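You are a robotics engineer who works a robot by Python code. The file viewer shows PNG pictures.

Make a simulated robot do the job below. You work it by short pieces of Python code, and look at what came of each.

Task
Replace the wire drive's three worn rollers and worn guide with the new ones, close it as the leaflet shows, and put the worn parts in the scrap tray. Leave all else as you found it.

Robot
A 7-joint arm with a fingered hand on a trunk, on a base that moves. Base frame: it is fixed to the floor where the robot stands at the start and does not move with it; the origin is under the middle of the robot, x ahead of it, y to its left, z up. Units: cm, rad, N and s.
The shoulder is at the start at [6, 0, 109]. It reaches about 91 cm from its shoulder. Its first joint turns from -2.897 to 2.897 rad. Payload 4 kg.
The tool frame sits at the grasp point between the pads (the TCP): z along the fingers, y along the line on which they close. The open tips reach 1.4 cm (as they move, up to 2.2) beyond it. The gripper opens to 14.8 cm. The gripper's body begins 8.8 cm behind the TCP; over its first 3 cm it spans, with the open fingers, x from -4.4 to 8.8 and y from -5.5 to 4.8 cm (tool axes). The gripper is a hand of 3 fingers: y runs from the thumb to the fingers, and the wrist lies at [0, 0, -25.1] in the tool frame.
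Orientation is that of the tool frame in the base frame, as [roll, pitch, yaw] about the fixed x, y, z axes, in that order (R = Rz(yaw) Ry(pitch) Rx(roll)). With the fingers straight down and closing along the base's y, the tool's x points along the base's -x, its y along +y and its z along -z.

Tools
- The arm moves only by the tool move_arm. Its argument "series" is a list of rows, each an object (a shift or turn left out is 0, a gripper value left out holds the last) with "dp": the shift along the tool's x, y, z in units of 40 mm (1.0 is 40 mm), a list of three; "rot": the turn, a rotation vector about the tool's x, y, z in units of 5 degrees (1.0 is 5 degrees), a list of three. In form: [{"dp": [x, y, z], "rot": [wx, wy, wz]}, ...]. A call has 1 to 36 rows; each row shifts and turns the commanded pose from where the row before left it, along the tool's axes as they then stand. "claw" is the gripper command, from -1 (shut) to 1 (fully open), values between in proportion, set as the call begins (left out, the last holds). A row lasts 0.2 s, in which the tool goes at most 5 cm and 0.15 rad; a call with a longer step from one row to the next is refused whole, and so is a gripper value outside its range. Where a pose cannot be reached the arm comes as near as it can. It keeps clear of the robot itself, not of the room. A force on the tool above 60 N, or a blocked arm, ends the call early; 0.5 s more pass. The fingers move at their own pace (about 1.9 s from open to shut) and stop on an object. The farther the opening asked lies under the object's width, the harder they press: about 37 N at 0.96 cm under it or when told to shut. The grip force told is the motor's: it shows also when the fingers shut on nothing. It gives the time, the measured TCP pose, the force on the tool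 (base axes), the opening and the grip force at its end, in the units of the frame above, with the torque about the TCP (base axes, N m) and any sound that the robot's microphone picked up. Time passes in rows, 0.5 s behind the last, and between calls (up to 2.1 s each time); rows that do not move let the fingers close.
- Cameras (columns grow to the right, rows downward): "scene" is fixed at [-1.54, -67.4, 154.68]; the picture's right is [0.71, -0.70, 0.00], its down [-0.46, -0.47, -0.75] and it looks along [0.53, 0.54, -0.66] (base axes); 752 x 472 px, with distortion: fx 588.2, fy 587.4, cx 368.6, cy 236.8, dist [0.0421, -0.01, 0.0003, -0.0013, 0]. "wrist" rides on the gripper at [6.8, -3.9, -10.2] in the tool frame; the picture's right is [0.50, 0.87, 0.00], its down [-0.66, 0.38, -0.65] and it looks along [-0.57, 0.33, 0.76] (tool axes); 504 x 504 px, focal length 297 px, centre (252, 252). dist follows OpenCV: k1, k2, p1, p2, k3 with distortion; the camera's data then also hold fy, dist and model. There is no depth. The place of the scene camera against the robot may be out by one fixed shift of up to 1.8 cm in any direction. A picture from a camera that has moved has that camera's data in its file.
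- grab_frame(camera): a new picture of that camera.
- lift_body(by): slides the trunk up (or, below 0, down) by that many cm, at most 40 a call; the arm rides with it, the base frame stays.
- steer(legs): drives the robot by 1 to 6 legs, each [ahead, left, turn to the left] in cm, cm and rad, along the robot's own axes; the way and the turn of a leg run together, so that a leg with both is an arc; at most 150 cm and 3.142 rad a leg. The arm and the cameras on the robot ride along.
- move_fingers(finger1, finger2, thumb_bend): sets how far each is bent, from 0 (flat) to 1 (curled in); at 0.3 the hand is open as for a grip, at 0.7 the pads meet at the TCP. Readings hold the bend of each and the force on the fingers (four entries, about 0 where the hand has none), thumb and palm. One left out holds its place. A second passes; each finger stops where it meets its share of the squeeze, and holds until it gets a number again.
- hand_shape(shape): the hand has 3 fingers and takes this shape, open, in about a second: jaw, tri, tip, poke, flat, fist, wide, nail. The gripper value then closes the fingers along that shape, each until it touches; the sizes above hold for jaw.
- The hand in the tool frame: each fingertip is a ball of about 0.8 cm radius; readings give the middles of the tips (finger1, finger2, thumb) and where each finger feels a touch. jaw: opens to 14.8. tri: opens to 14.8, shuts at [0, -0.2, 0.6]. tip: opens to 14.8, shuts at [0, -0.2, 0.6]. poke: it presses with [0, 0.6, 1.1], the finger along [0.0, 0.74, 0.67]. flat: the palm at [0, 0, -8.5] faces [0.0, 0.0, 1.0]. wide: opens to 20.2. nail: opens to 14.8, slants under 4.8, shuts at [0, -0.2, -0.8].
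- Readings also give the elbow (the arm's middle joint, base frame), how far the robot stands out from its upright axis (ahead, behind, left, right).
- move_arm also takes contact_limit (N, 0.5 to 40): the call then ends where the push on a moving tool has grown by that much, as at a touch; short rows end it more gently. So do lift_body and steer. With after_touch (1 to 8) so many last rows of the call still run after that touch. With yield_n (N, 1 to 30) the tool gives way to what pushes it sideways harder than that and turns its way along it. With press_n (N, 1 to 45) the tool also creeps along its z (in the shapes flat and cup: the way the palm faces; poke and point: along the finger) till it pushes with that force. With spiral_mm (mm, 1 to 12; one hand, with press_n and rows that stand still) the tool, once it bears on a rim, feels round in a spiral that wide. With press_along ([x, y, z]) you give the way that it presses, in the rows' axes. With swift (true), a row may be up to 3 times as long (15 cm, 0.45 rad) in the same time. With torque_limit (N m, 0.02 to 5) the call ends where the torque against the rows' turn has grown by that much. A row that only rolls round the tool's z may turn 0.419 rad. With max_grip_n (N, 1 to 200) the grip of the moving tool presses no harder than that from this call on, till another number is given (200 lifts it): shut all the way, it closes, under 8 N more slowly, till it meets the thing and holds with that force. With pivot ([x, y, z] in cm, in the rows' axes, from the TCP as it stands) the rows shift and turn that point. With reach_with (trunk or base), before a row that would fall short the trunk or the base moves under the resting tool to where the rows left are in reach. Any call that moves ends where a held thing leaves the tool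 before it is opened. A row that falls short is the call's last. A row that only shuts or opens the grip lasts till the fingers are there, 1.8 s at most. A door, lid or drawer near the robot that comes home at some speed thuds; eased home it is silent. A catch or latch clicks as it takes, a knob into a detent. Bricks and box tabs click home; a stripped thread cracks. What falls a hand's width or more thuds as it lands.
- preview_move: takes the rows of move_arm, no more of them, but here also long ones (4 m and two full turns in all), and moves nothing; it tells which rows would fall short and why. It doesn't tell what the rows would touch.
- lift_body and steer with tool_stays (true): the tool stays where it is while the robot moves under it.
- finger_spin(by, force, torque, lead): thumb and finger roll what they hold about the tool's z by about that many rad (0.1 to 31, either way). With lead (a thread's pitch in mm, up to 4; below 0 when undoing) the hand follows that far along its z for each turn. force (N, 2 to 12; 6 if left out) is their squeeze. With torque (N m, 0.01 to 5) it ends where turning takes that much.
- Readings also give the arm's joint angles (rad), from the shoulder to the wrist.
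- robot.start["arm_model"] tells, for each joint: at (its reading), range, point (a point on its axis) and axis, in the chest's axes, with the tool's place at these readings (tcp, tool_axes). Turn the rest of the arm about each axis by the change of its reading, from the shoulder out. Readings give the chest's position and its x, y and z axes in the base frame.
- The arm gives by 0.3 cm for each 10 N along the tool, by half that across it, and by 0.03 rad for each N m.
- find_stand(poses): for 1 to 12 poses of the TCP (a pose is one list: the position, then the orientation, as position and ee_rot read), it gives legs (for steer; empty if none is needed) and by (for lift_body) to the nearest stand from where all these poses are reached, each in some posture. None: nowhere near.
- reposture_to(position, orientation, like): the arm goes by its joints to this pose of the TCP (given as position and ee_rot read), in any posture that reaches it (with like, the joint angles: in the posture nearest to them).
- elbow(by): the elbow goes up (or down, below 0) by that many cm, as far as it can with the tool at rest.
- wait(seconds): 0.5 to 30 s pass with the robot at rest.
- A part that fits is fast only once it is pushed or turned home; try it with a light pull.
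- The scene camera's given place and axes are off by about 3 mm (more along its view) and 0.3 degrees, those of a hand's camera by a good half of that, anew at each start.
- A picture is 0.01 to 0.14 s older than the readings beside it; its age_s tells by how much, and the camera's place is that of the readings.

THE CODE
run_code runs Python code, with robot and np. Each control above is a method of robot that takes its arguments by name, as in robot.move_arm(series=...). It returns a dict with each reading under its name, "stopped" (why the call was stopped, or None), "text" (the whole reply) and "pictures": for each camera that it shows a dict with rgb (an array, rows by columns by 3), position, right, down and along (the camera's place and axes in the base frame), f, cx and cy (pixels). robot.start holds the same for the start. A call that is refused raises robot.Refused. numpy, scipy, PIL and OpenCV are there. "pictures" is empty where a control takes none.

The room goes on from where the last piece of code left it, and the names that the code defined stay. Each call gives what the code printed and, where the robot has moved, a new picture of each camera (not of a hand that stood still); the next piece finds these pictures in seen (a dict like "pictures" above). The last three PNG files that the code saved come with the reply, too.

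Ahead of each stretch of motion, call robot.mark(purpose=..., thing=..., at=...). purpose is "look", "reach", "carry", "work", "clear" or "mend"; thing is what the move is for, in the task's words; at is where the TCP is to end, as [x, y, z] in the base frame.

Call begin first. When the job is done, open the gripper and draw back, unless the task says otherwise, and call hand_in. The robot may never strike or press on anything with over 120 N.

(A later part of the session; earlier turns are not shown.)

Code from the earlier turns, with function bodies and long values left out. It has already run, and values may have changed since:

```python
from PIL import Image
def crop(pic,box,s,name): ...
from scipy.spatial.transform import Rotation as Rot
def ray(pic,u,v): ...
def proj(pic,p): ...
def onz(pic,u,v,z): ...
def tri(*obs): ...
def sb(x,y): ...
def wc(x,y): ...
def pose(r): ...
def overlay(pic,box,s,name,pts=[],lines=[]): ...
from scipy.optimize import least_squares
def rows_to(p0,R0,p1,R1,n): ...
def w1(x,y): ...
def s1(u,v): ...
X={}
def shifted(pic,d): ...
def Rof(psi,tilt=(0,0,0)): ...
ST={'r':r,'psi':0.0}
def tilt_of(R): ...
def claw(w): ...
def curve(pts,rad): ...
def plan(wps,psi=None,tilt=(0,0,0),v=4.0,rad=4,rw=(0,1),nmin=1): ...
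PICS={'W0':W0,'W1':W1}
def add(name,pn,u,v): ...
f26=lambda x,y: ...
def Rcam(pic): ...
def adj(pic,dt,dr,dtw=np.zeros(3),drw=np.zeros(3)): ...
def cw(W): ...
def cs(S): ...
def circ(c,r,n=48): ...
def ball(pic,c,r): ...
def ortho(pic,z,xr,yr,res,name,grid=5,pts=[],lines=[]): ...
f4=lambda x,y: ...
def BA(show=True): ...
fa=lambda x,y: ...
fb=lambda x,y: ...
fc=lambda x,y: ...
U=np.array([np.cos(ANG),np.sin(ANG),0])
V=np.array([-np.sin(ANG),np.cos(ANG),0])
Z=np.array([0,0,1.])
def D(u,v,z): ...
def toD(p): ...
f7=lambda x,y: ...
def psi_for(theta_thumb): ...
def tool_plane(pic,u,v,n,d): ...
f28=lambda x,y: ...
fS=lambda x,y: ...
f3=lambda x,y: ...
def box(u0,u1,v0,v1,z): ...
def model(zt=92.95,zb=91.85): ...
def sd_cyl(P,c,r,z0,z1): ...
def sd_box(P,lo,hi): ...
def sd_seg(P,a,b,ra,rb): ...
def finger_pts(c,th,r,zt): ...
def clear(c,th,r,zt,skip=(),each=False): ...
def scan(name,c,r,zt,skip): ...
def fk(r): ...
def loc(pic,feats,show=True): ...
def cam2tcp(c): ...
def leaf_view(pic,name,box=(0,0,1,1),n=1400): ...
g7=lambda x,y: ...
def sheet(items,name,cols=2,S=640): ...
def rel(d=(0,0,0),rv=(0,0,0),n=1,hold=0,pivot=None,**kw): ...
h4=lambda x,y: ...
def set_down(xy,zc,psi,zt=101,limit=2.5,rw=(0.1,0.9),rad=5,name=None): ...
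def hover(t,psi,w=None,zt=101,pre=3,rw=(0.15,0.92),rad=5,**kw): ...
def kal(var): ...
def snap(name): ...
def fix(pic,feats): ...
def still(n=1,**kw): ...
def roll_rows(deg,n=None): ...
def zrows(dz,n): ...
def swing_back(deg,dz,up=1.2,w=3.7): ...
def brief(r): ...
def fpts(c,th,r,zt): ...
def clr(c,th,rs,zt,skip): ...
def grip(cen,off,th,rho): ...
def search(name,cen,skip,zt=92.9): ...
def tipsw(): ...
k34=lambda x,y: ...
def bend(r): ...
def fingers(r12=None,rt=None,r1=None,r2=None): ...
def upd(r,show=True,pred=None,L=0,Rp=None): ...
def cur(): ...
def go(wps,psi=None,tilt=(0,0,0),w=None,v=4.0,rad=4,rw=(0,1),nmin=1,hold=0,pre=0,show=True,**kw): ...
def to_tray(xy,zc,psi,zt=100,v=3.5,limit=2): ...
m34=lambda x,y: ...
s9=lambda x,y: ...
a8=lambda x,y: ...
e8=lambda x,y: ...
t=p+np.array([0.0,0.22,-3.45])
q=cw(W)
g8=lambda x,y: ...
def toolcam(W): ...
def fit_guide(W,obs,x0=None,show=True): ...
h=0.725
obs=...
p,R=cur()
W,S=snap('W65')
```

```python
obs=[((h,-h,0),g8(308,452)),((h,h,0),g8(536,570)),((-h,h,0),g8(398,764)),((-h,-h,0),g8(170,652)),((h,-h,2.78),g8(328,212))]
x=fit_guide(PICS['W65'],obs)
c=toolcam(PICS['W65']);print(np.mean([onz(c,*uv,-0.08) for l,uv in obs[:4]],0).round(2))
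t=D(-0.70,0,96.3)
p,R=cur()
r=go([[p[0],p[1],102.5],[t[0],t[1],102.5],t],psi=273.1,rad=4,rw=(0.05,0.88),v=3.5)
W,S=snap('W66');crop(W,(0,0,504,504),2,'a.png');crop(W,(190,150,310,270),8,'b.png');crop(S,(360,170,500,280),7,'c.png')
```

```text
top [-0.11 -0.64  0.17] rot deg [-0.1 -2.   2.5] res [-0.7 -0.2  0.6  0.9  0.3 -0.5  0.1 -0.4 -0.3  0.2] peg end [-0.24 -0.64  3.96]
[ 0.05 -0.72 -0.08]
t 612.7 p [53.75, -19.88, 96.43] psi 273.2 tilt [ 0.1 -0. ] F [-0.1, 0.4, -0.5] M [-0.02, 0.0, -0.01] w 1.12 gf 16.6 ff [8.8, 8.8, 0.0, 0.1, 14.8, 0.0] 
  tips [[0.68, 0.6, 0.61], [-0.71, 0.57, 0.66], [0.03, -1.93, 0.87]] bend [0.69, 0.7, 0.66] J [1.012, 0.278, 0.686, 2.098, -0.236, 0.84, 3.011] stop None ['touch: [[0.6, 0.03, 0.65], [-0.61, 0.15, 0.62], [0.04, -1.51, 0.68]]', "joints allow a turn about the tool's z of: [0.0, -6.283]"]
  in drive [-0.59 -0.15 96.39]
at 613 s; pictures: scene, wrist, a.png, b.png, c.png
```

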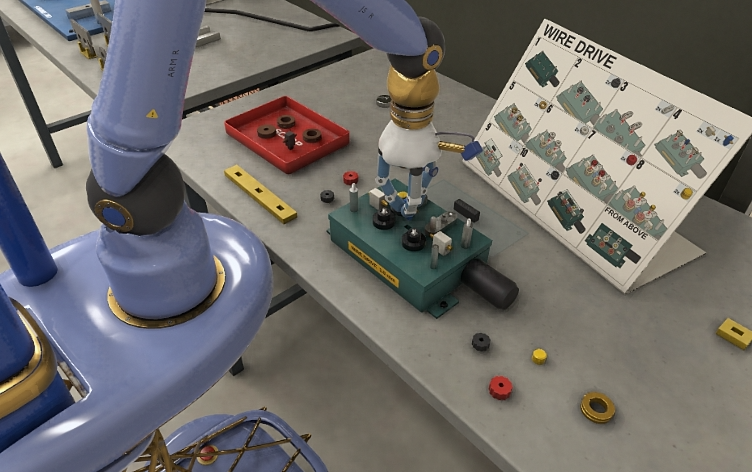

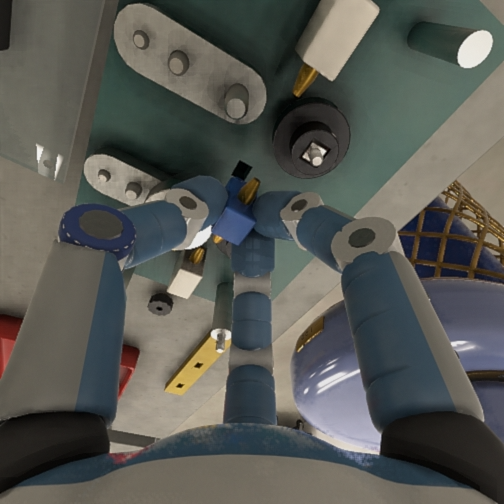

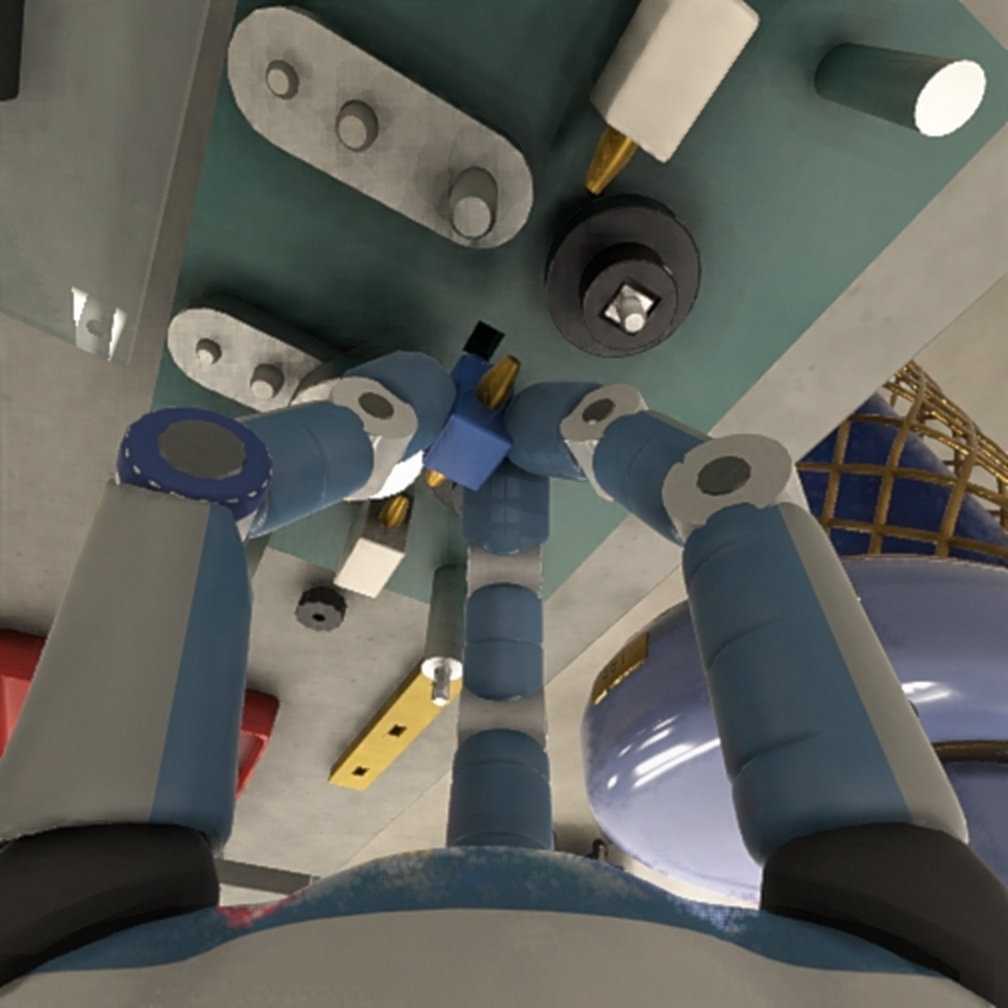

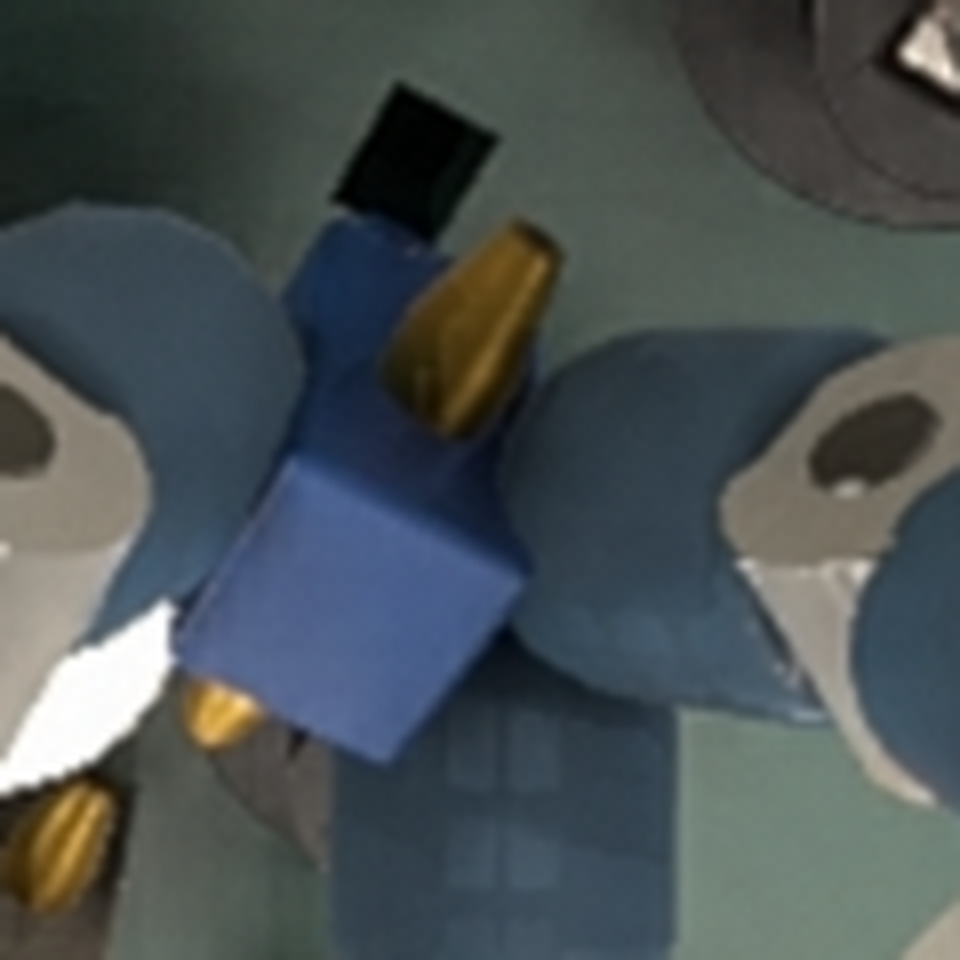

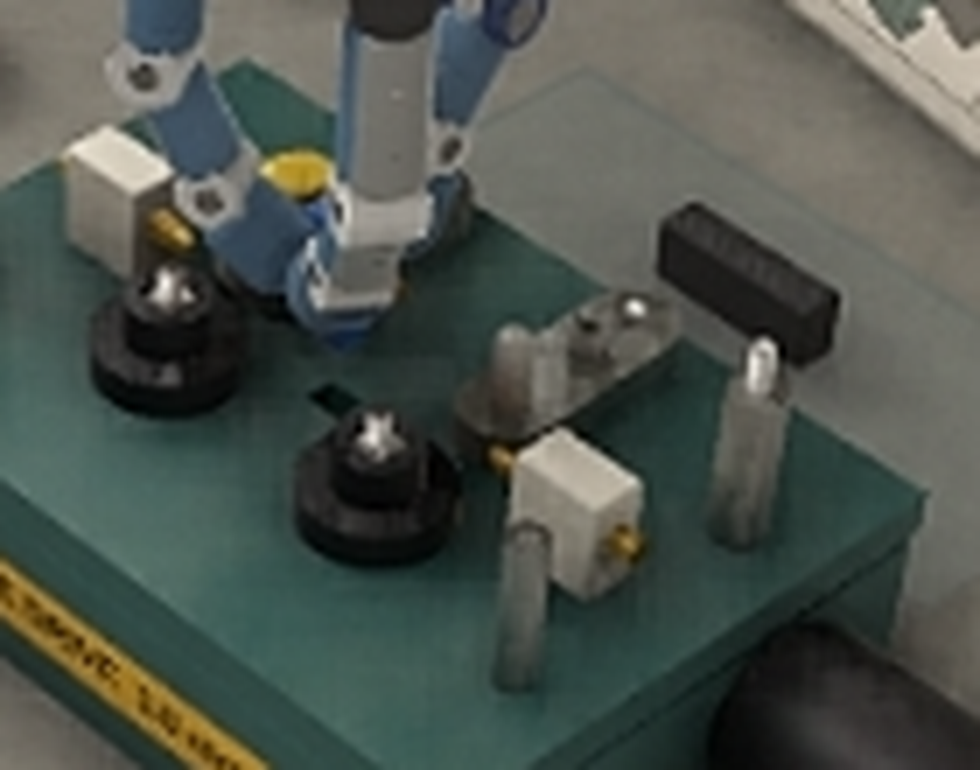

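```python
W=PICS['W66']
sock=[(400,82),(498,138),(436,243),(331,200)]
c=fix(W,[(X['axR'],(235.7,107.7)),(X['sR'],(316.7,159.7)),(X['postNR'],(474.7,48.7)),(X['studL'],(219.7,349.7))])
SC=np.array([onz(c,*g8(*k),90.85) for k in sock]);print('socket',np.array([toD(k) for k in SC]).round(2),toD(SC.mean(0)).round(2))
p,R=cam2tcp(c)
tops=[(297,455),(528,577),(387,766),(176,655)]
for dz in (-0.02,0.08,0.18):
    T=np.array([onz(c,*g8(*k),p[2]+dz) for k in tops]);Td=np.array([toD(k) for k in T])
    d=(Td[0]-Td[1])+(Td[3]-Td[2]);d2=(Td[3]-Td[0])+(Td[2]-Td[1])
    print(dz,'top',Td.mean(0).round(2),'sides',np.linalg.norm(T-np.roll(T,1,0),axis=1).round(2),'yaw',np.degrees(np.arctan2(d[1],d[0])).round(1),np.degrees(np.arctan2(-d2[0],d2[1])).round(1),'low corner',toD(onz(c,*g8(334,215),p[2]+dz-2.76)).round(2))
# height of the top in the hand from the two holder pictures
print(tri((cw(PICS['W62']),*e8(390,403)),(cw(PICS['W63']),*g8(335,616))), cam2tcp(cw(PICS['W63']))[0].round(2),cam2tcp(cw(PICS['W64']))[0].round(2))
# the worn guide for comparison
c0=cw(PICS['W56']);p0,_=cam2tcp(c0);w8=lambda x,y:(190+x/8-0.5,130+y/8-0.5)
T=np.array([onz(c0,*w8(*k),p0[2]-0.25) for k in [(303,585),(518,685),(392,885),(182,778)]]);print('worn',toD(T.mean(0)).round(2),np.linalg.norm(T-np.roll(T,1,0),axis=1).round(2))
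```

```text
loc [ 0.02  0.   -0.02] [-0.06 -0.02  0.31] res [-0.2  0.9  0.4  0.8 -0.1 -1.  -0.1 -0.7]
tcp in drive [-5.300e-01  6.000e-02  9.638e+01] was [-5.800e-01 -6.000e-02  9.639e+01] aim [-5.900e-01  4.000e-02  9.635e+01]
socket [[ 0.36 -0.41 90.85]
 [-0.43 -0.39 90.85]
 [-0.45  0.53 90.85]
 [ 0.36  0.61 90.85]] [-4.000e-02  9.000e-02  9.085e+01]
-0.02 top [ 0.17  0.12 96.36] sides [1.45 1.38 1.5  1.35] yaw -3.4 -0.3 low corner [ 0.8  -0.59 93.6 ]
0.08 top [2.000e-01 5.000e-02 9.646e+01] sides [1.43 1.37 1.49 1.34] yaw -3.4 -0.3 low corner [ 0.81 -0.64 93.7 ]
0.18 top [ 2.300e-01 -1.000e-02  9.656e+01] sides [1.42 1.35 1.47 1.32] yaw -3.4 -0.3 low corner [ 0.83 -0.69 93.8 ]
(array([46.3 ,  3.37, 88.21]), [0.01, 0.01]) [46.91  3.87 88.9 ] [46.86  3.87 88.93]
worn [-2.000e-02 -8.000e-02  9.699e+01] [1.41 1.25 1.52 1.34]
at 613 s; pictures: none, as the robot has not moved
```

```python
np.set_printoptions(suppress=True)
p,R=cur();t=p-0.18*U+0.02*V;t[2]=94.8
r=go([t],psi=273.1,v=0.6,contact_limit=2.5)
W,S=snap('W67');crop(W,(0,0,504,504),2,'a.png');crop(W,(190,150,310,270),8,'b.png');crop(S,(385,195,435,240),18,'c.png')
```

```text
t 613.9 p [53.58, -19.61, 94.78] psi 273.2 tilt [ 0.1 -0. ] F [0.1, -0.5, 0.3] M [0.01, -0.04, 0.02] w 1.12 gf 16.3 ff [8.8, 8.8, 0.1, 0.0, 14.9, 0.0] 
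  tips [[0.68, 0.6, 0.61], [-0.71, 0.57, 0.66], [0.03, -1.93, 0.87]] bend [0.69, 0.7, 0.66] J [0.944, 0.295, 0.607, 2.122, -0.237, 0.787, 3.009] stop None ['touch: [[0.59, 0.04, 0.59], [-0.53, 0.12, 0.73], [0.01, -1.42, 0.65]]', "joints allow a turn about the tool's z of: [0.0, -6.283]"]
  in drive [-0.76  0.01 94.77]
at 614 s; pictures: scene, wrist, a.png, b.png, c.png
```

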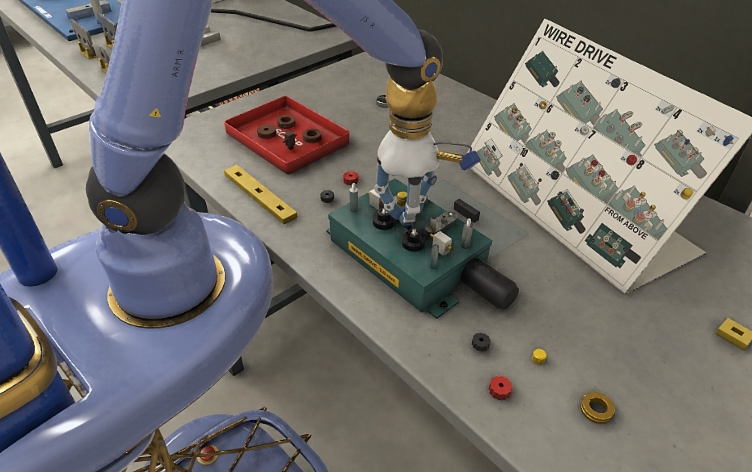

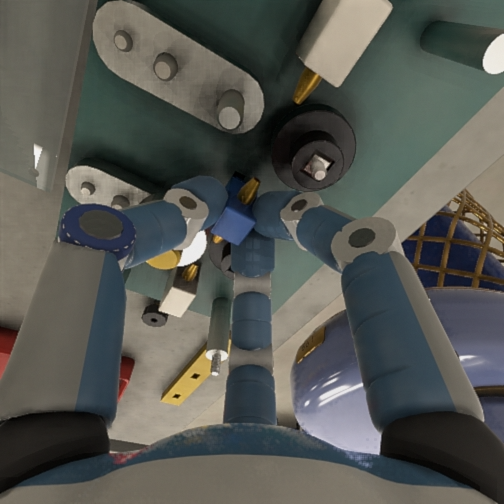

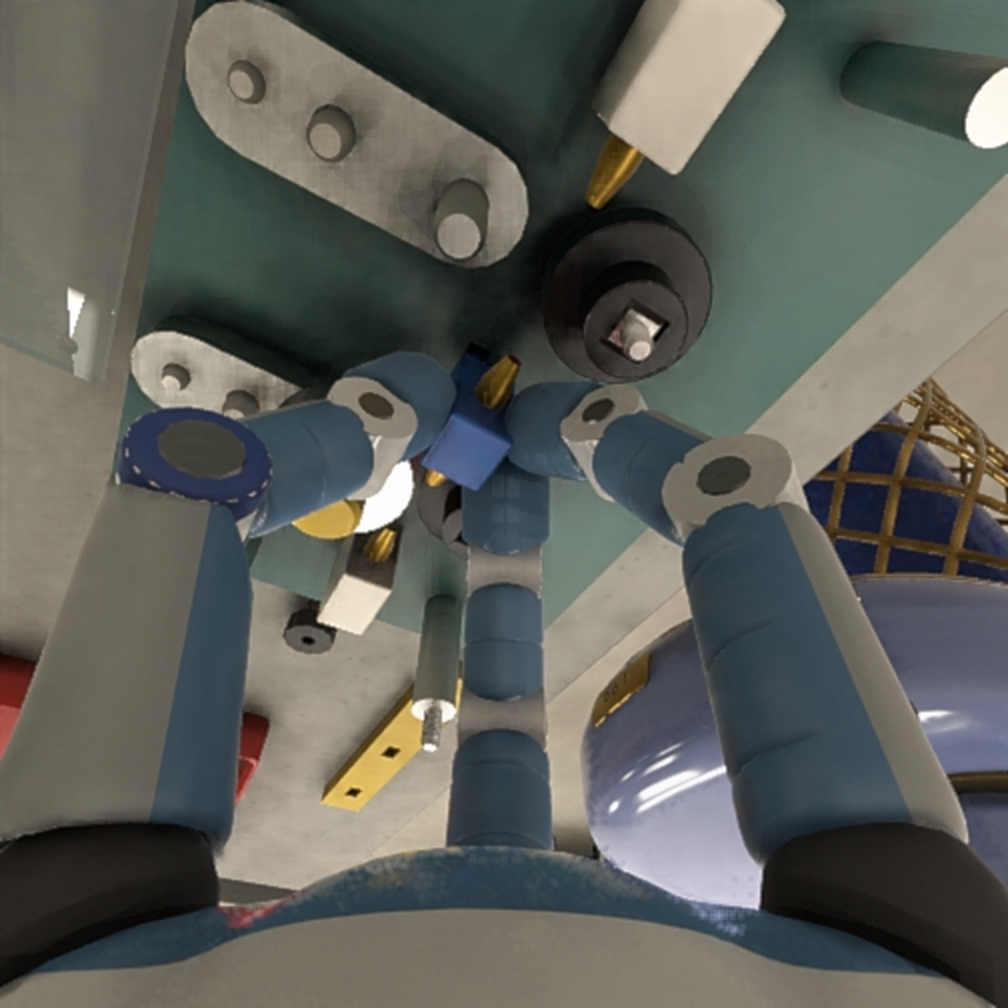

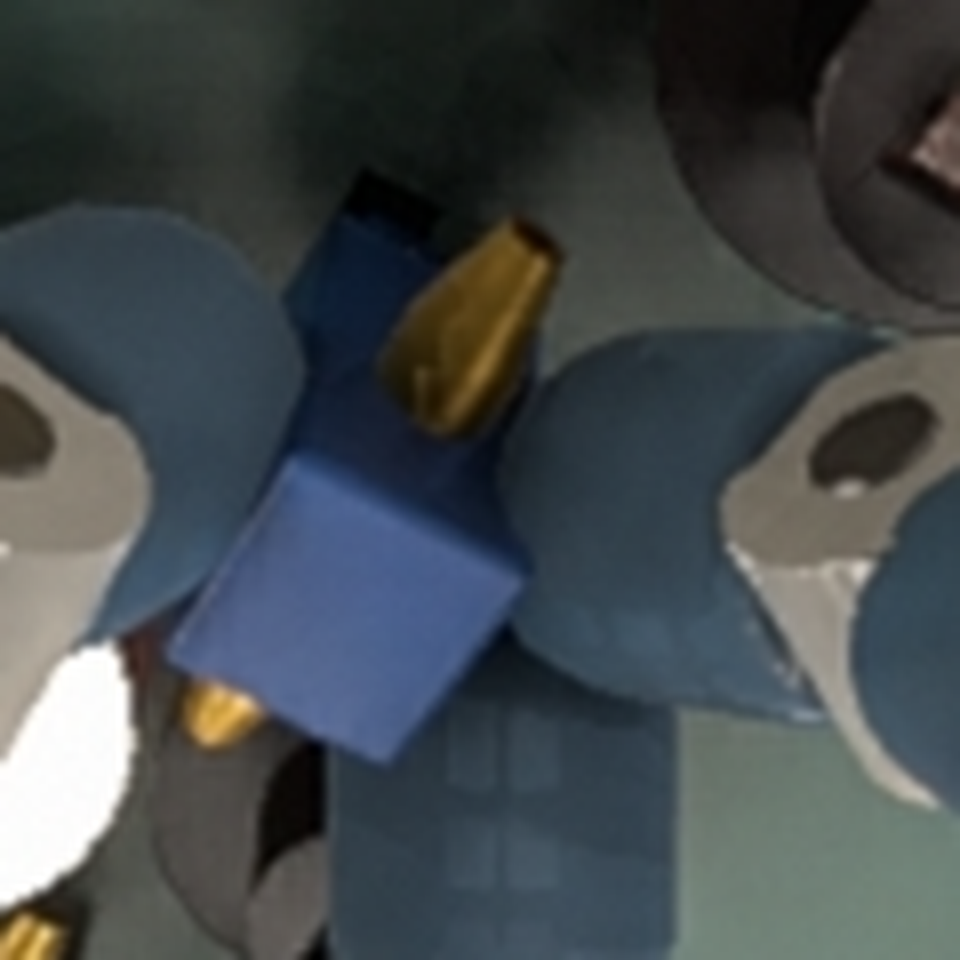

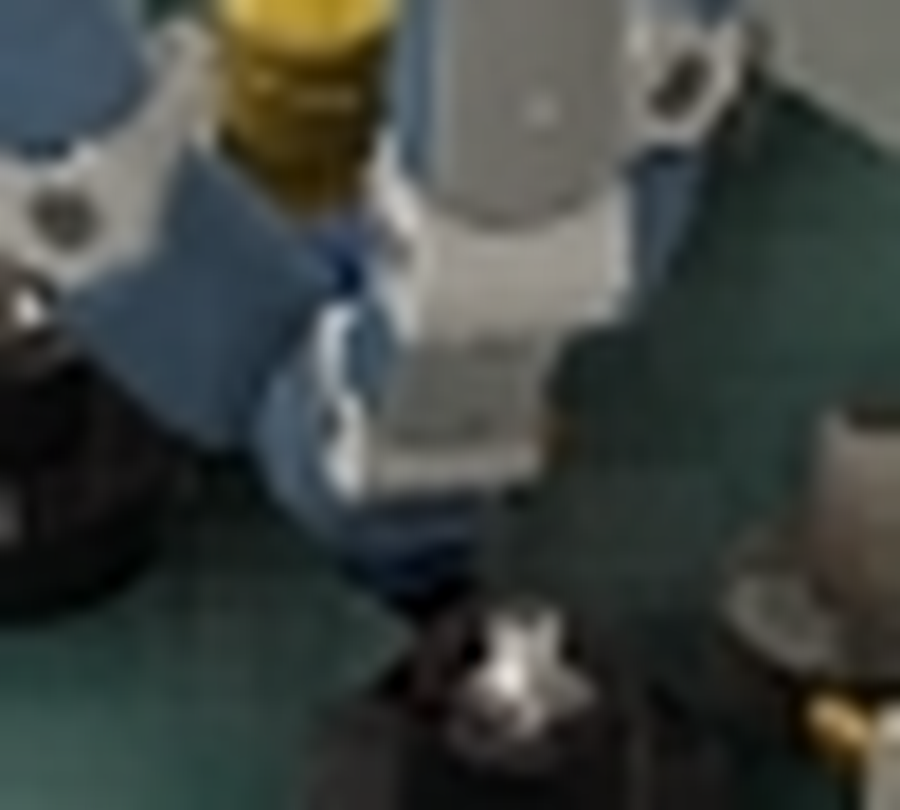

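```python
W=PICS['W67']
c=fix(W,[(X['axR'],(229.5,117.7)),(X['sR'],(319.7,174)),(X['studL'],(215,372.5))])
p,R=cam2tcp(c)
print('socket -v edge',[toD(onz(c,*g8(*k),90.85)).round(2) for k in [(365,167),(447,214)]])
for L in (3.55,3.65,3.75): print(L,'peg edge',[toD(onz(c,*g8(*k),p[2]-L)).round(2) for k in [(362,211),(415,243)]])
T=np.array([onz(c,*g8(*k),p[2]+0.05) for k in [(297,455),(528,577),(387,766),(168,658)]]);print(toD(T.mean(0)).round(2))
im=Image.fromarray(np.clip(W['rgb'].astype(float)*3.2,0,255).astype('uint8')).crop((222,162,258,198)).resize((900,900),Image.BICUBIC);im.save('a.png')
```

```text
loc [-0.08  0.11 -0.07] [-0.12 -0.04  0.1 ] res [-0.6  0.2  0.5  0.1  0.2 -0.5]
tcp in drive [-0.72  0.09 94.78] was [-0.71  0.   94.8 ] aim [-0.75  0.08 94.79]
socket -v edge [array([ 0.38, -0.41, 90.85]), array([-0.23, -0.39, 90.85])]
3.55 peg edge [array([ 0.33, -0.31, 91.23]), array([-0.07, -0.29, 91.23])]
3.65 peg edge [array([ 0.31, -0.27, 91.13]), array([-0.09, -0.24, 91.13])]
3.75 peg edge [array([ 0.29, -0.22, 91.03]), array([-0.11, -0.2 , 91.03])]
[ 0.01  0.11 94.83]
at 614 s; pictures: a.png
```

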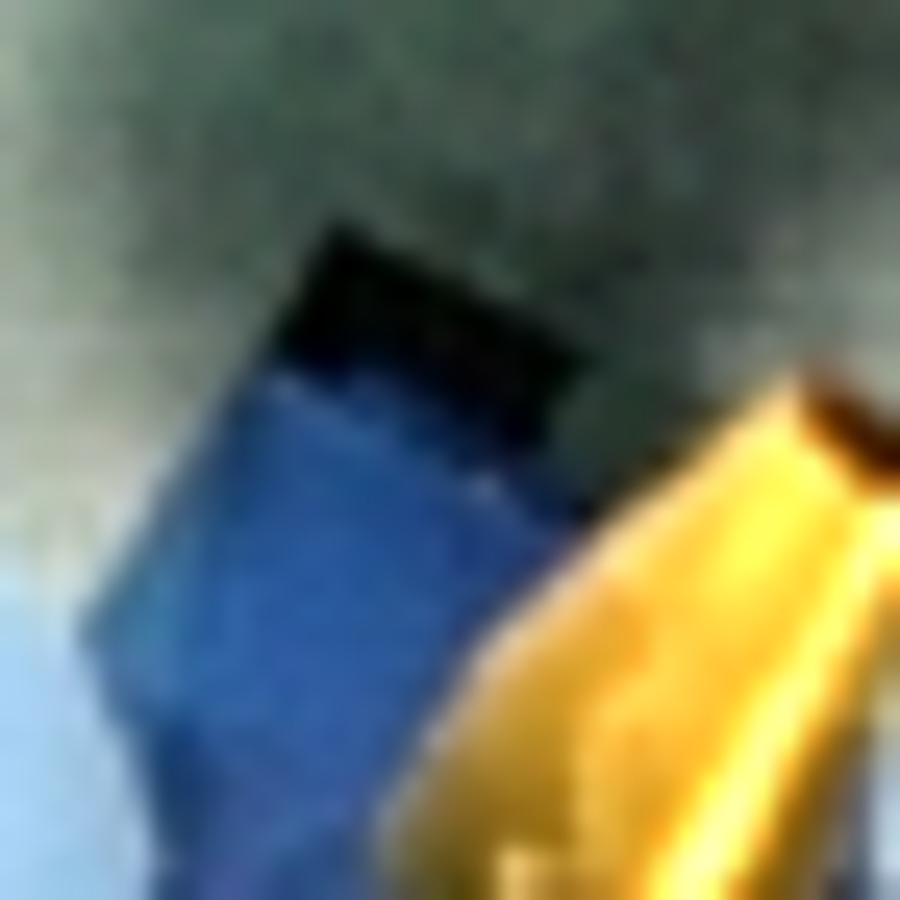

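```python
p,R=cur();t=p-0.04*V;t[2]=93.25
r=go([t],psi=273.1,v=0.25,contact_limit=4)
W,S=snap('W68');crop(W,(0,0,504,504),2,'a.png');crop(W,(190,150,310,270),8,'b.png');print([l for l in r['text'].split('\n') if 'heard' in l or 'sound' in l])
```

```text
t 615.9 p [53.38, -19.85, 93.64] psi 273.2 tilt [-0.1 -0.1] F [0.8, -0.6, 1.0] M [-0.01, -0.03, 0.02] w 1.12 gf 16.9 ff [8.4, 9.7, 0.0, 0.0, 15.3, 0.1] 
  tips [[0.68, 0.6, 0.61], [-0.62, 0.64, 0.58], [0.05, -1.91, 0.76]] bend [0.69, 0.7, 0.65] J [0.894, 0.309, 0.55, 2.133, -0.234, 0.756, 3.004] stop stopped in row 8: the force on the tool changed by as much as was asked; the commanded pose now lies on the row's line, as far along as the tool got ['touch: [[0.64, 0.22, 0.52], [-0.48, 0.13, 0.63], [0.0, -1.41, 0.7]]', "joints allow a turn about the tool's z of: [0.0, -6.283]", "stopped in row 8: the force on the tool changed by as much as was asked; the commanded pose now lies on the row's line, as far along as the tool got"]
  in drive [-0.91 -0.16 93.64]
[]
at 616 s; pictures: scene, wrist, a.png, b.png
```

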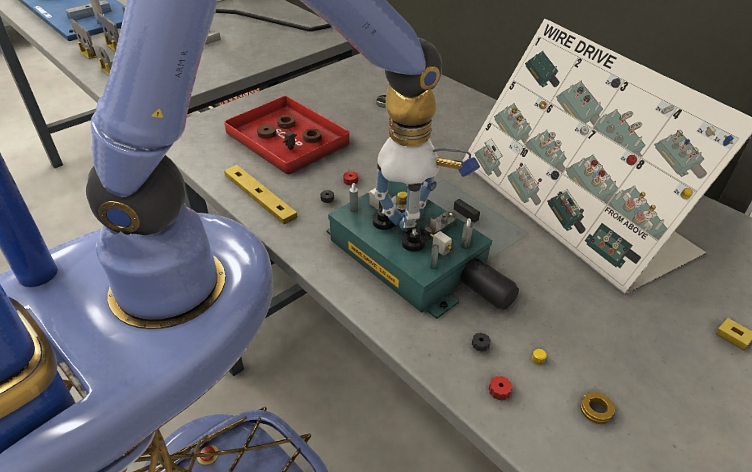

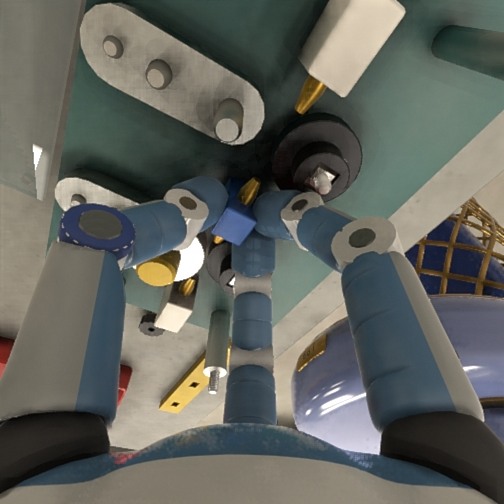

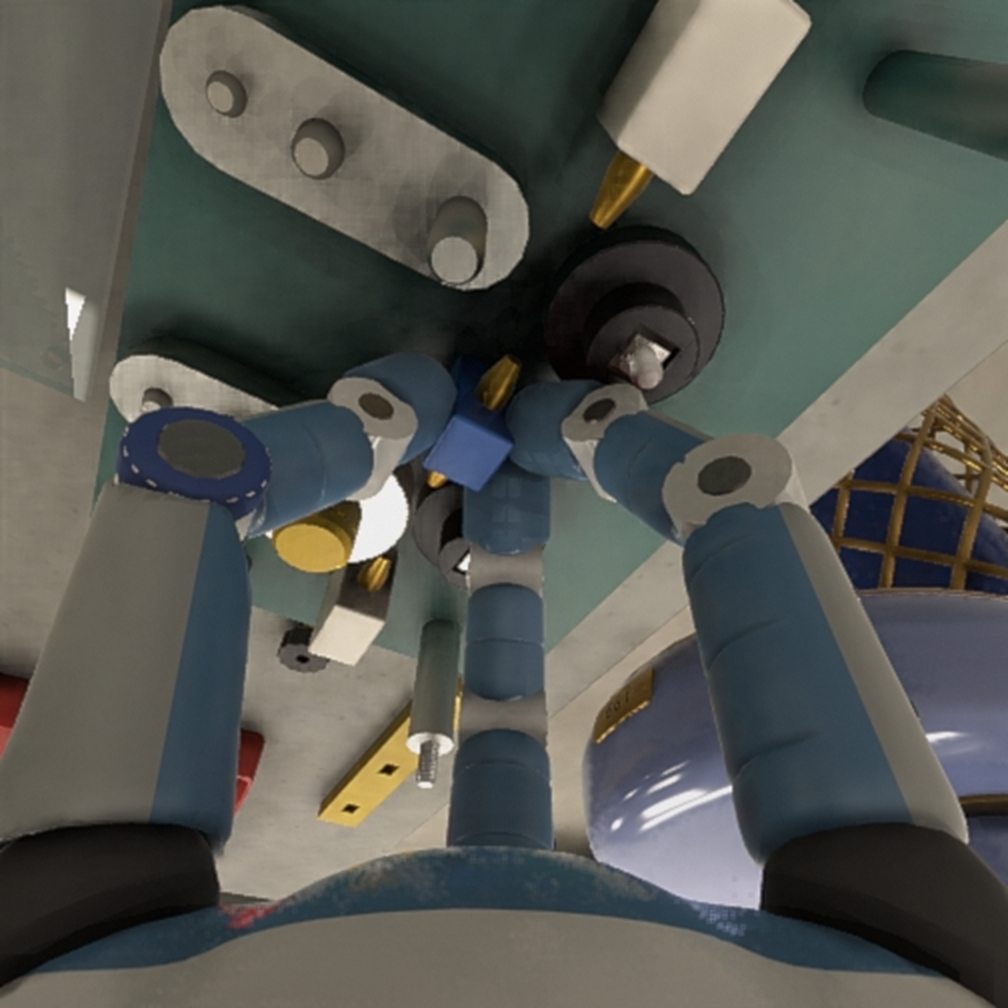

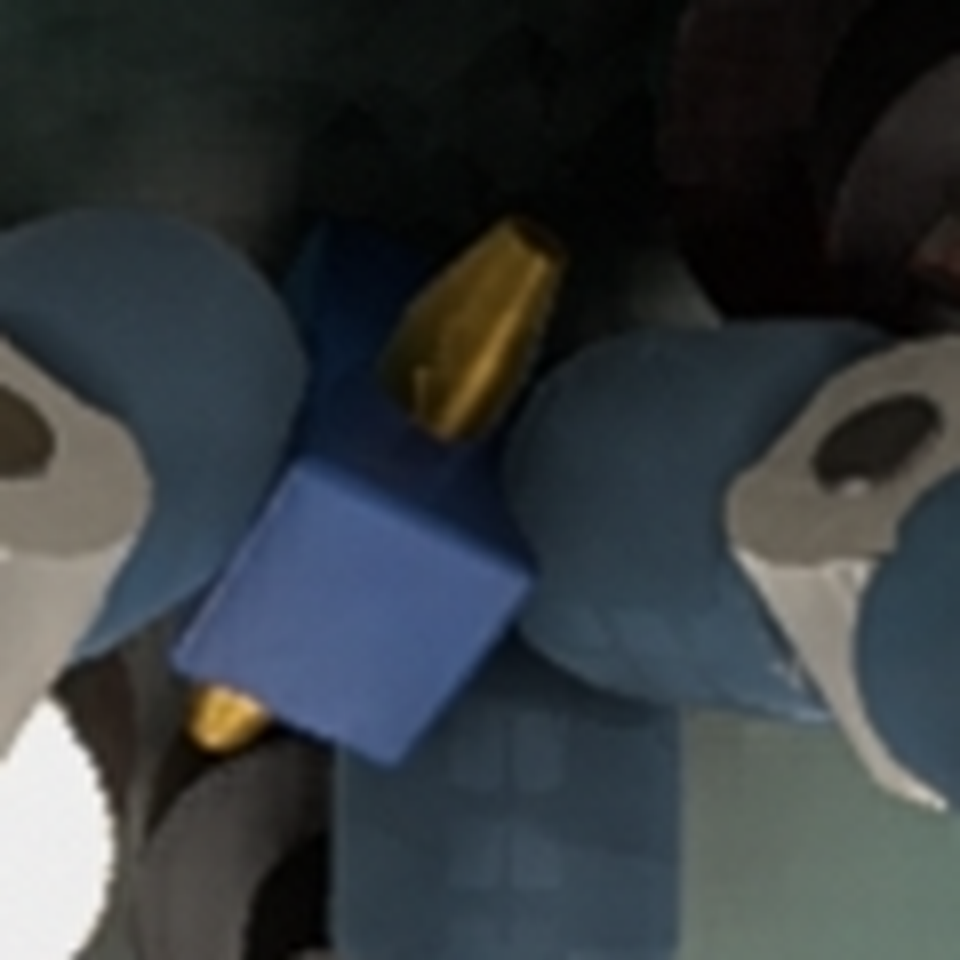

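```python
robot.mark(purpose='work',thing='new guide',at=D(-0.75,0,93.5).tolist())
r=still(4,press_n=7);print(r['text'][-400:])
W,S=snap('W69');crop(W,(0,0,504,504),2,'a.png');crop(W,(190,150,310,270),8,'b.png')
```

```text
t 616.9 p [53.52, -19.78, 93.55] psi 273.2 tilt [-0.2 -0.4] F [2.0, -0.4, 5.3] M [-0.02, -0.09, 0.01] w 1.12 gf 16.9 ff [8.9, 8.9, 0.0, 0.0, 15.8, 0.0] 
  tips [[0.68, 0.6, 0.61], [-0.62, 0.64, 0.58], [0.05, -1.91, 0.76]] bend [0.69, 0.7, 0.65] J [0.892, 0.309, 0.548, 2.136, -0.236, 0.749, 3.005] stop None ['mean force: [1.7, -1.33, 4.31]', 'touch: [[0.63, 0.24, 0.59], [-0.54, 0.2, 0.59], [0.03, -1.35, 0.67]]', "joints allow a turn about the tool's z of: [0.0, -6.283]"]
]
joint angles: [0.892, 0.309, 0.548, 2.136, -0.236, 0.749, 3.005]
elbow: [29.4, -14.0, 139.88]
joints allow a turn about the tool's z of: [0.0, -6.283]
trunk travel left (down, up): [-52.3, 6.7]
robot x, y, heading: [13.22, -5.03, -0.003]
stands out: [46.2, 32.2, 31.1, 31.1]
chest position: [13.52, -5.12, 108.72]
chest axes: [[1.0, -0.0001, 0.0001], [0.0001, 1.0, 0.0001], [-0.0001, -0.0001, 1.0]]
at 617 s; pictures: scene, wrist, a.png, b.png
```

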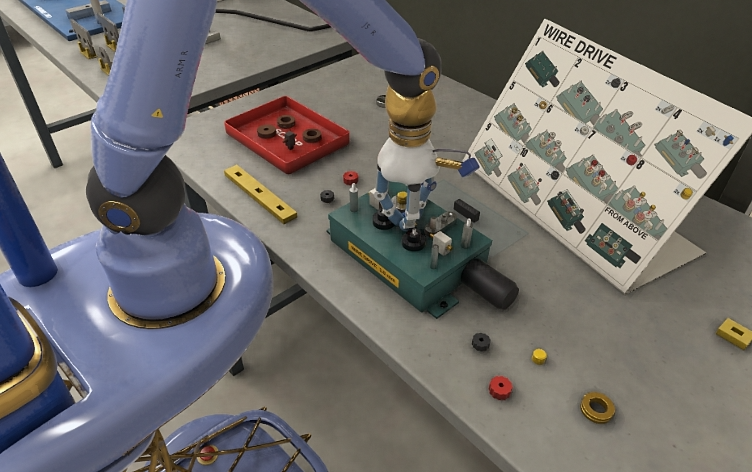

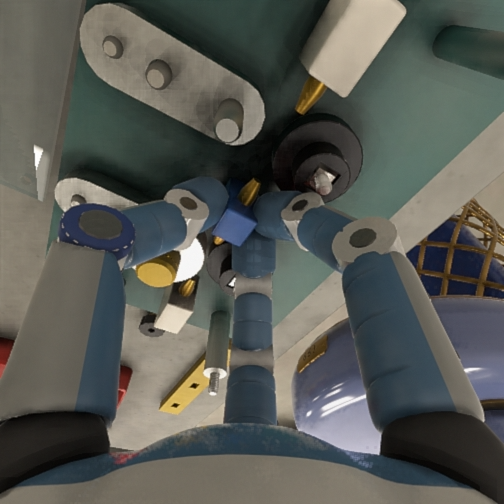

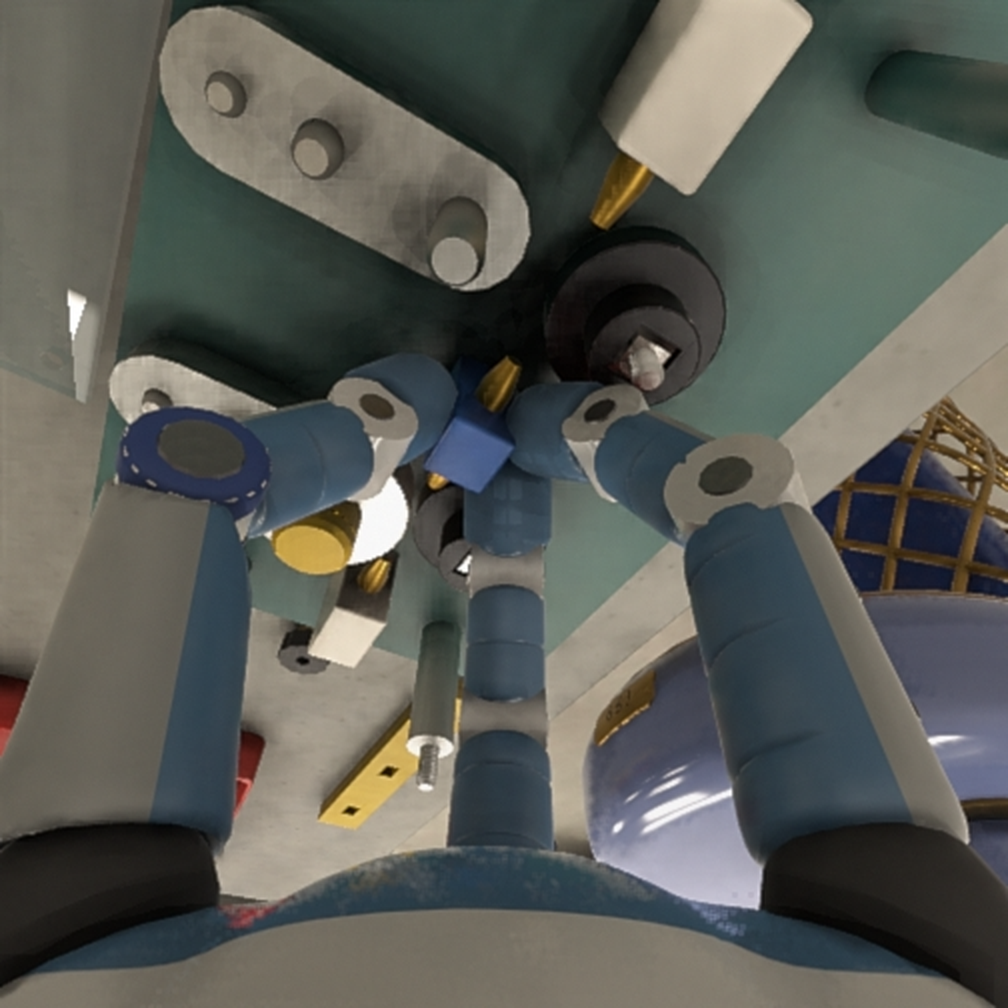

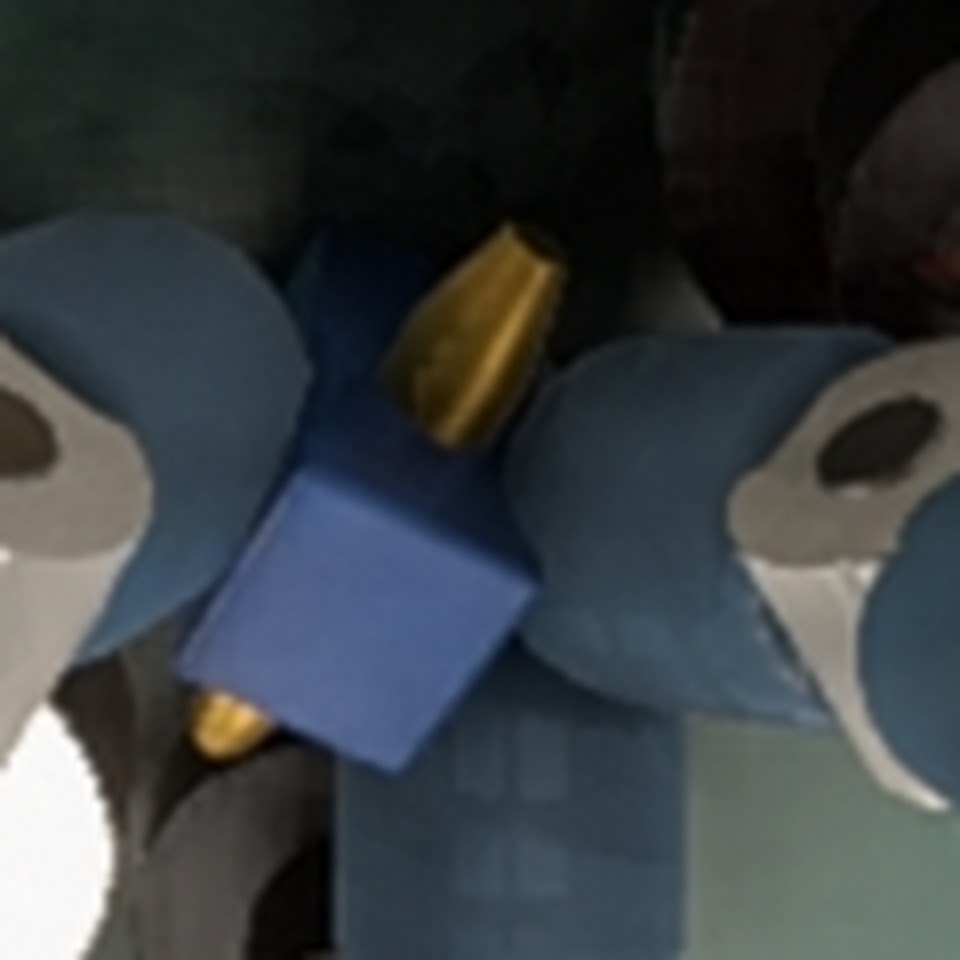

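```python
def scan(c,skip,rs=(2.6,3.0)):
    for zt in (92.9,93.2,93.5,93.8,94.1,94.4):
        res=[(min(clr(c,th,[r]*3,zt,skip) for r in rs),th) for th in range(0,120,3)]
        best=sorted(res,reverse=True)[:1];loc_=[res[i] for i in range(40) if res[i][0][0]>=res[i-1][0][0] and res[i][0][0]>res[(i+1)%40][0][0]]
        print(' ',zt,sorted(loc_,reverse=True)[:3])
print('L hub');scan([-2.08,3.41,0],['knobL','driveL','hubL','knobR','driveR','pressR','capR'])
print('R hub');scan([-2.08,-3.41,0],['knobL','driveR','hubR','knobR','pressR','capR'])
print('axle R');scan([2.06,-3.41,0],['knobL','knobR','pressR','capR','axleR'])
S=cs(PICS['SW69']);crop(S,(385,140,425,180),20,'a.png');crop(S,(570,380,626,436),15,'b.png')
for n in ('W63','W65'):print(n,proj(cw(PICS[n]),np.array([74.3,-1.3,86.05])))
crop(PICS['W65'],(444,310,504,370),14,'c.png')
```

```text
L hub
  92.9 [((-0.55, 'guide'), 84), ((-0.56, 'whiteL'), 36), ((-1.07, 'pressL'), 108)]
  93.2 [((-0.35, 'whiteL'), 42), ((-0.35, 'guide'), 81), ((-0.77, 'pressL'), 102)]
  93.5 [((-0.13, 'pressL'), 39), ((-0.18, 'guide'), 81), ((-0.47, 'pressL'), 96)]
  93.8 [((0.04, 'whiteL'), 39), ((-0.03, 'pressL'), 84), ((-0.27, 'capL'), 99)]
  94.1 [((0.23, 'pressL'), 36), ((0.2, 'guide'), 84)]
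  94.4 [((0.45, 'whiteL'), 36), ((0.4, 'pressL'), 87)]
R hub
  92.9 [((-0.1, 'guide'), 21), ((-0.11, 'whiteR'), 99)]
  93.2 [((0.08, 'guide'), 21), ((0.07, 'whiteR'), 99)]
  93.5 [((0.23, 'guide'), 24), ((0.22, 'whiteR'), 96)]
  93.8 [((0.41, 'guide'), 27), ((0.41, 'axleR'), 96)]
  94.1 [((0.65, 'axleR'), 93), ((0.57, 'guide'), 27), ((-0.34, 'guide'), 60)]
  94.4 [((0.75, 'axleR'), 93), ((0.7, 'guide'), 27)]
axle R
  92.9 [((-0.55, 'whiteR'), 96), ((-0.55, 'guide'), 24)]
  93.2 [((-0.35, 'whiteR'), 102), ((-0.36, 'guide'), 21), ((-0.77, 'driveR'), 42)]
  93.5 [((-0.13, 'driveR'), 99), ((-0.18, 'guide'), 21), ((-0.47, 'driveR'), 36)]
  93.8 [((0.04, 'guide'), 99), ((-0.03, 'driveR'), 24)]
  94.1 [((0.23, 'driveR'), 96), ((0.2, 'guide'), 24), ((0.03, 'driveR'), 51)]
  94.4 [((0.45, 'guide'), 96), ((0.4, 'driveR'), 27), ((0.33, 'driveR'), 45)]
W63 [499.79828226 368.86512957]
W65 [485.00816915 345.80903538]
at 617 s; pictures: a.png, b.png, c.png
```

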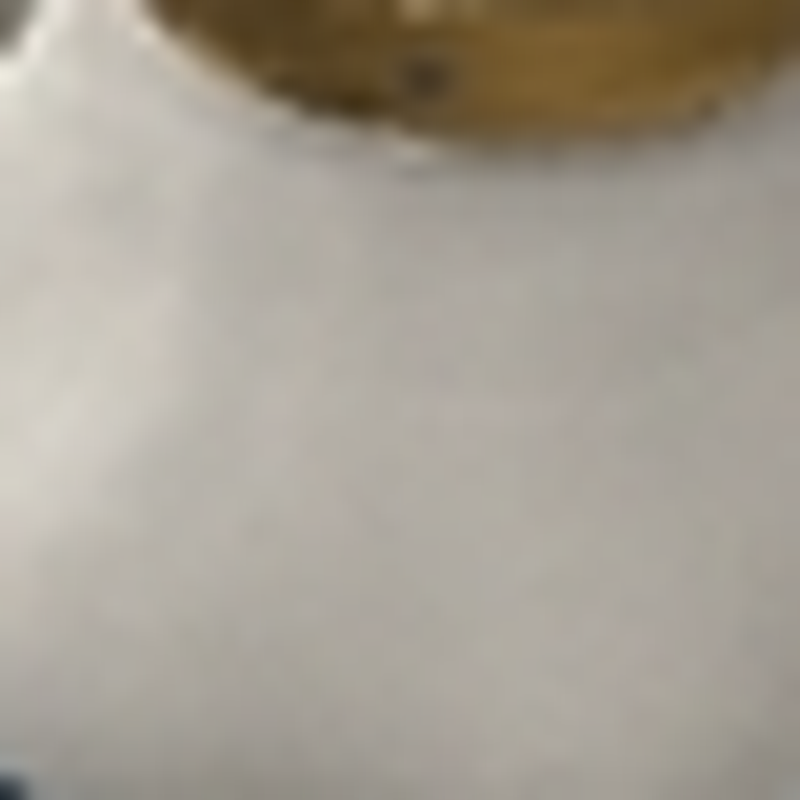

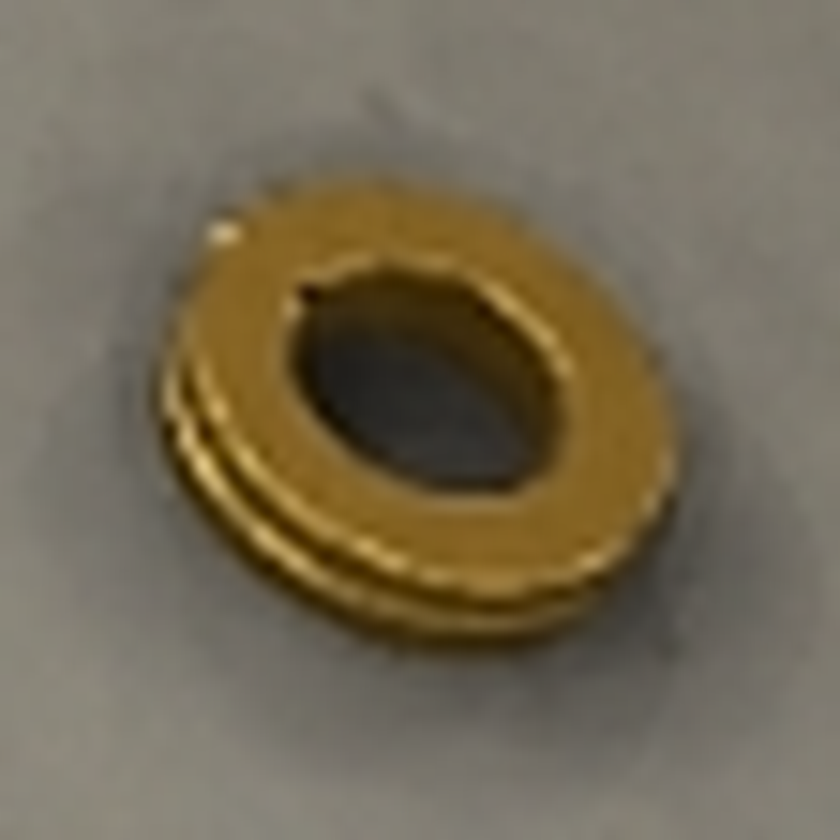

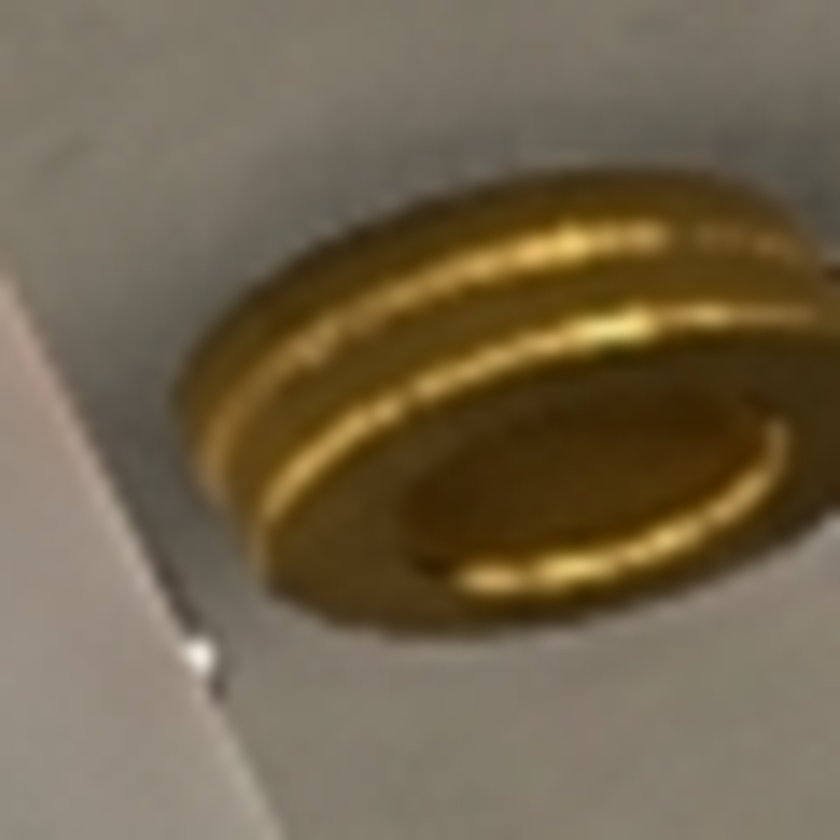

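```python
def radii(off,th,Rc=2.58):
    rs=[];ph=[]
    for k in range(3):
        e=np.array([np.cos(np.radians(th+120*k)),np.sin(np.radians(th+120*k))]);b=off@e
        r=-b+np.sqrt(b*b-off@off+Rc**2);rs.append(r);q=off+r*e;ph.append(np.degrees(np.arctan2(q[1],q[0]))%360)
    ph=np.sort(ph);return rs,ph,np.max(np.diff(np.r_[ph,ph[0]+360]))
def search(c,skip,zts,gaps=(120.5,140,155)):
    for zt in zts:
        out=[]
        for ou in np.arange(-1.2,1.21,0.2):
          for ov in np.arange(-1.2,1.21,0.2):
            off=np.array([ou,ov])
            if off@off>1.5: continue
            for th in range(0,120,4):
                rs,ph,g=radii(off,th)
                if g>max(gaps): continue
                cc=[c[0]+ou,c[1]+ov,0]
                out.append((clr(cc,th,[r+0.12 for r in rs],zt,skip),round(g),th,round(ou,1),round(ov,1),np.round(rs,2).tolist()))
        for G_ in gaps: print(' ',zt,G_,max([o for o in out if o[1]<=G_]))
search([-2.08,3.41],['knobL','driveL','hubL','knobR','driveR','pressR','capR'],(93.3,93.6))
c=cw(PICS['W66']);overlay(c,(265,90,365,190),9,'a.png',lines=[circ(onz(c,316.7,159.7,93.94)-0.89*Z,1.1)])
c=cw(PICS['W57']);q=onz(c,322.5,72.5,86.55);overlay(c,(260,5,385,140),7,'b.png',lines=[circ(q,1.15),circ(q,2.0)])
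```

```text
93.3 120.5 ((-0.26, 'guide'), 120, 44, np.float64(-0.0), np.float64(-0.0), [2.58, 2.58, 2.58])
  93.3 140 ((-0.24, 'whiteL'), 138, 32, np.float64(-0.2), np.float64(0.6), [2.36, 2.08, 3.18])
  93.3 155 ((-0.22, 'whiteL'), 148, 36, np.float64(-0.8), np.float64(-0.0), [3.18, 1.83, 2.54])
  93.6 120.5 ((0.0, 'pressL'), 120, 40, np.float64(-0.0), np.float64(-0.0), [2.58, 2.58, 2.58])
  93.6 140 ((0.01, 'whiteL'), 139, 44, np.float64(-0.4), np.float64(-0.6), [3.28, 2.27, 2.04])
  93.6 155 ((0.02, 'whiteL'), 144, 20, np.float64(0.2), np.float64(1.2), [1.75, 1.74, 3.8])
at 617 s; pictures: a.png, b.png
```

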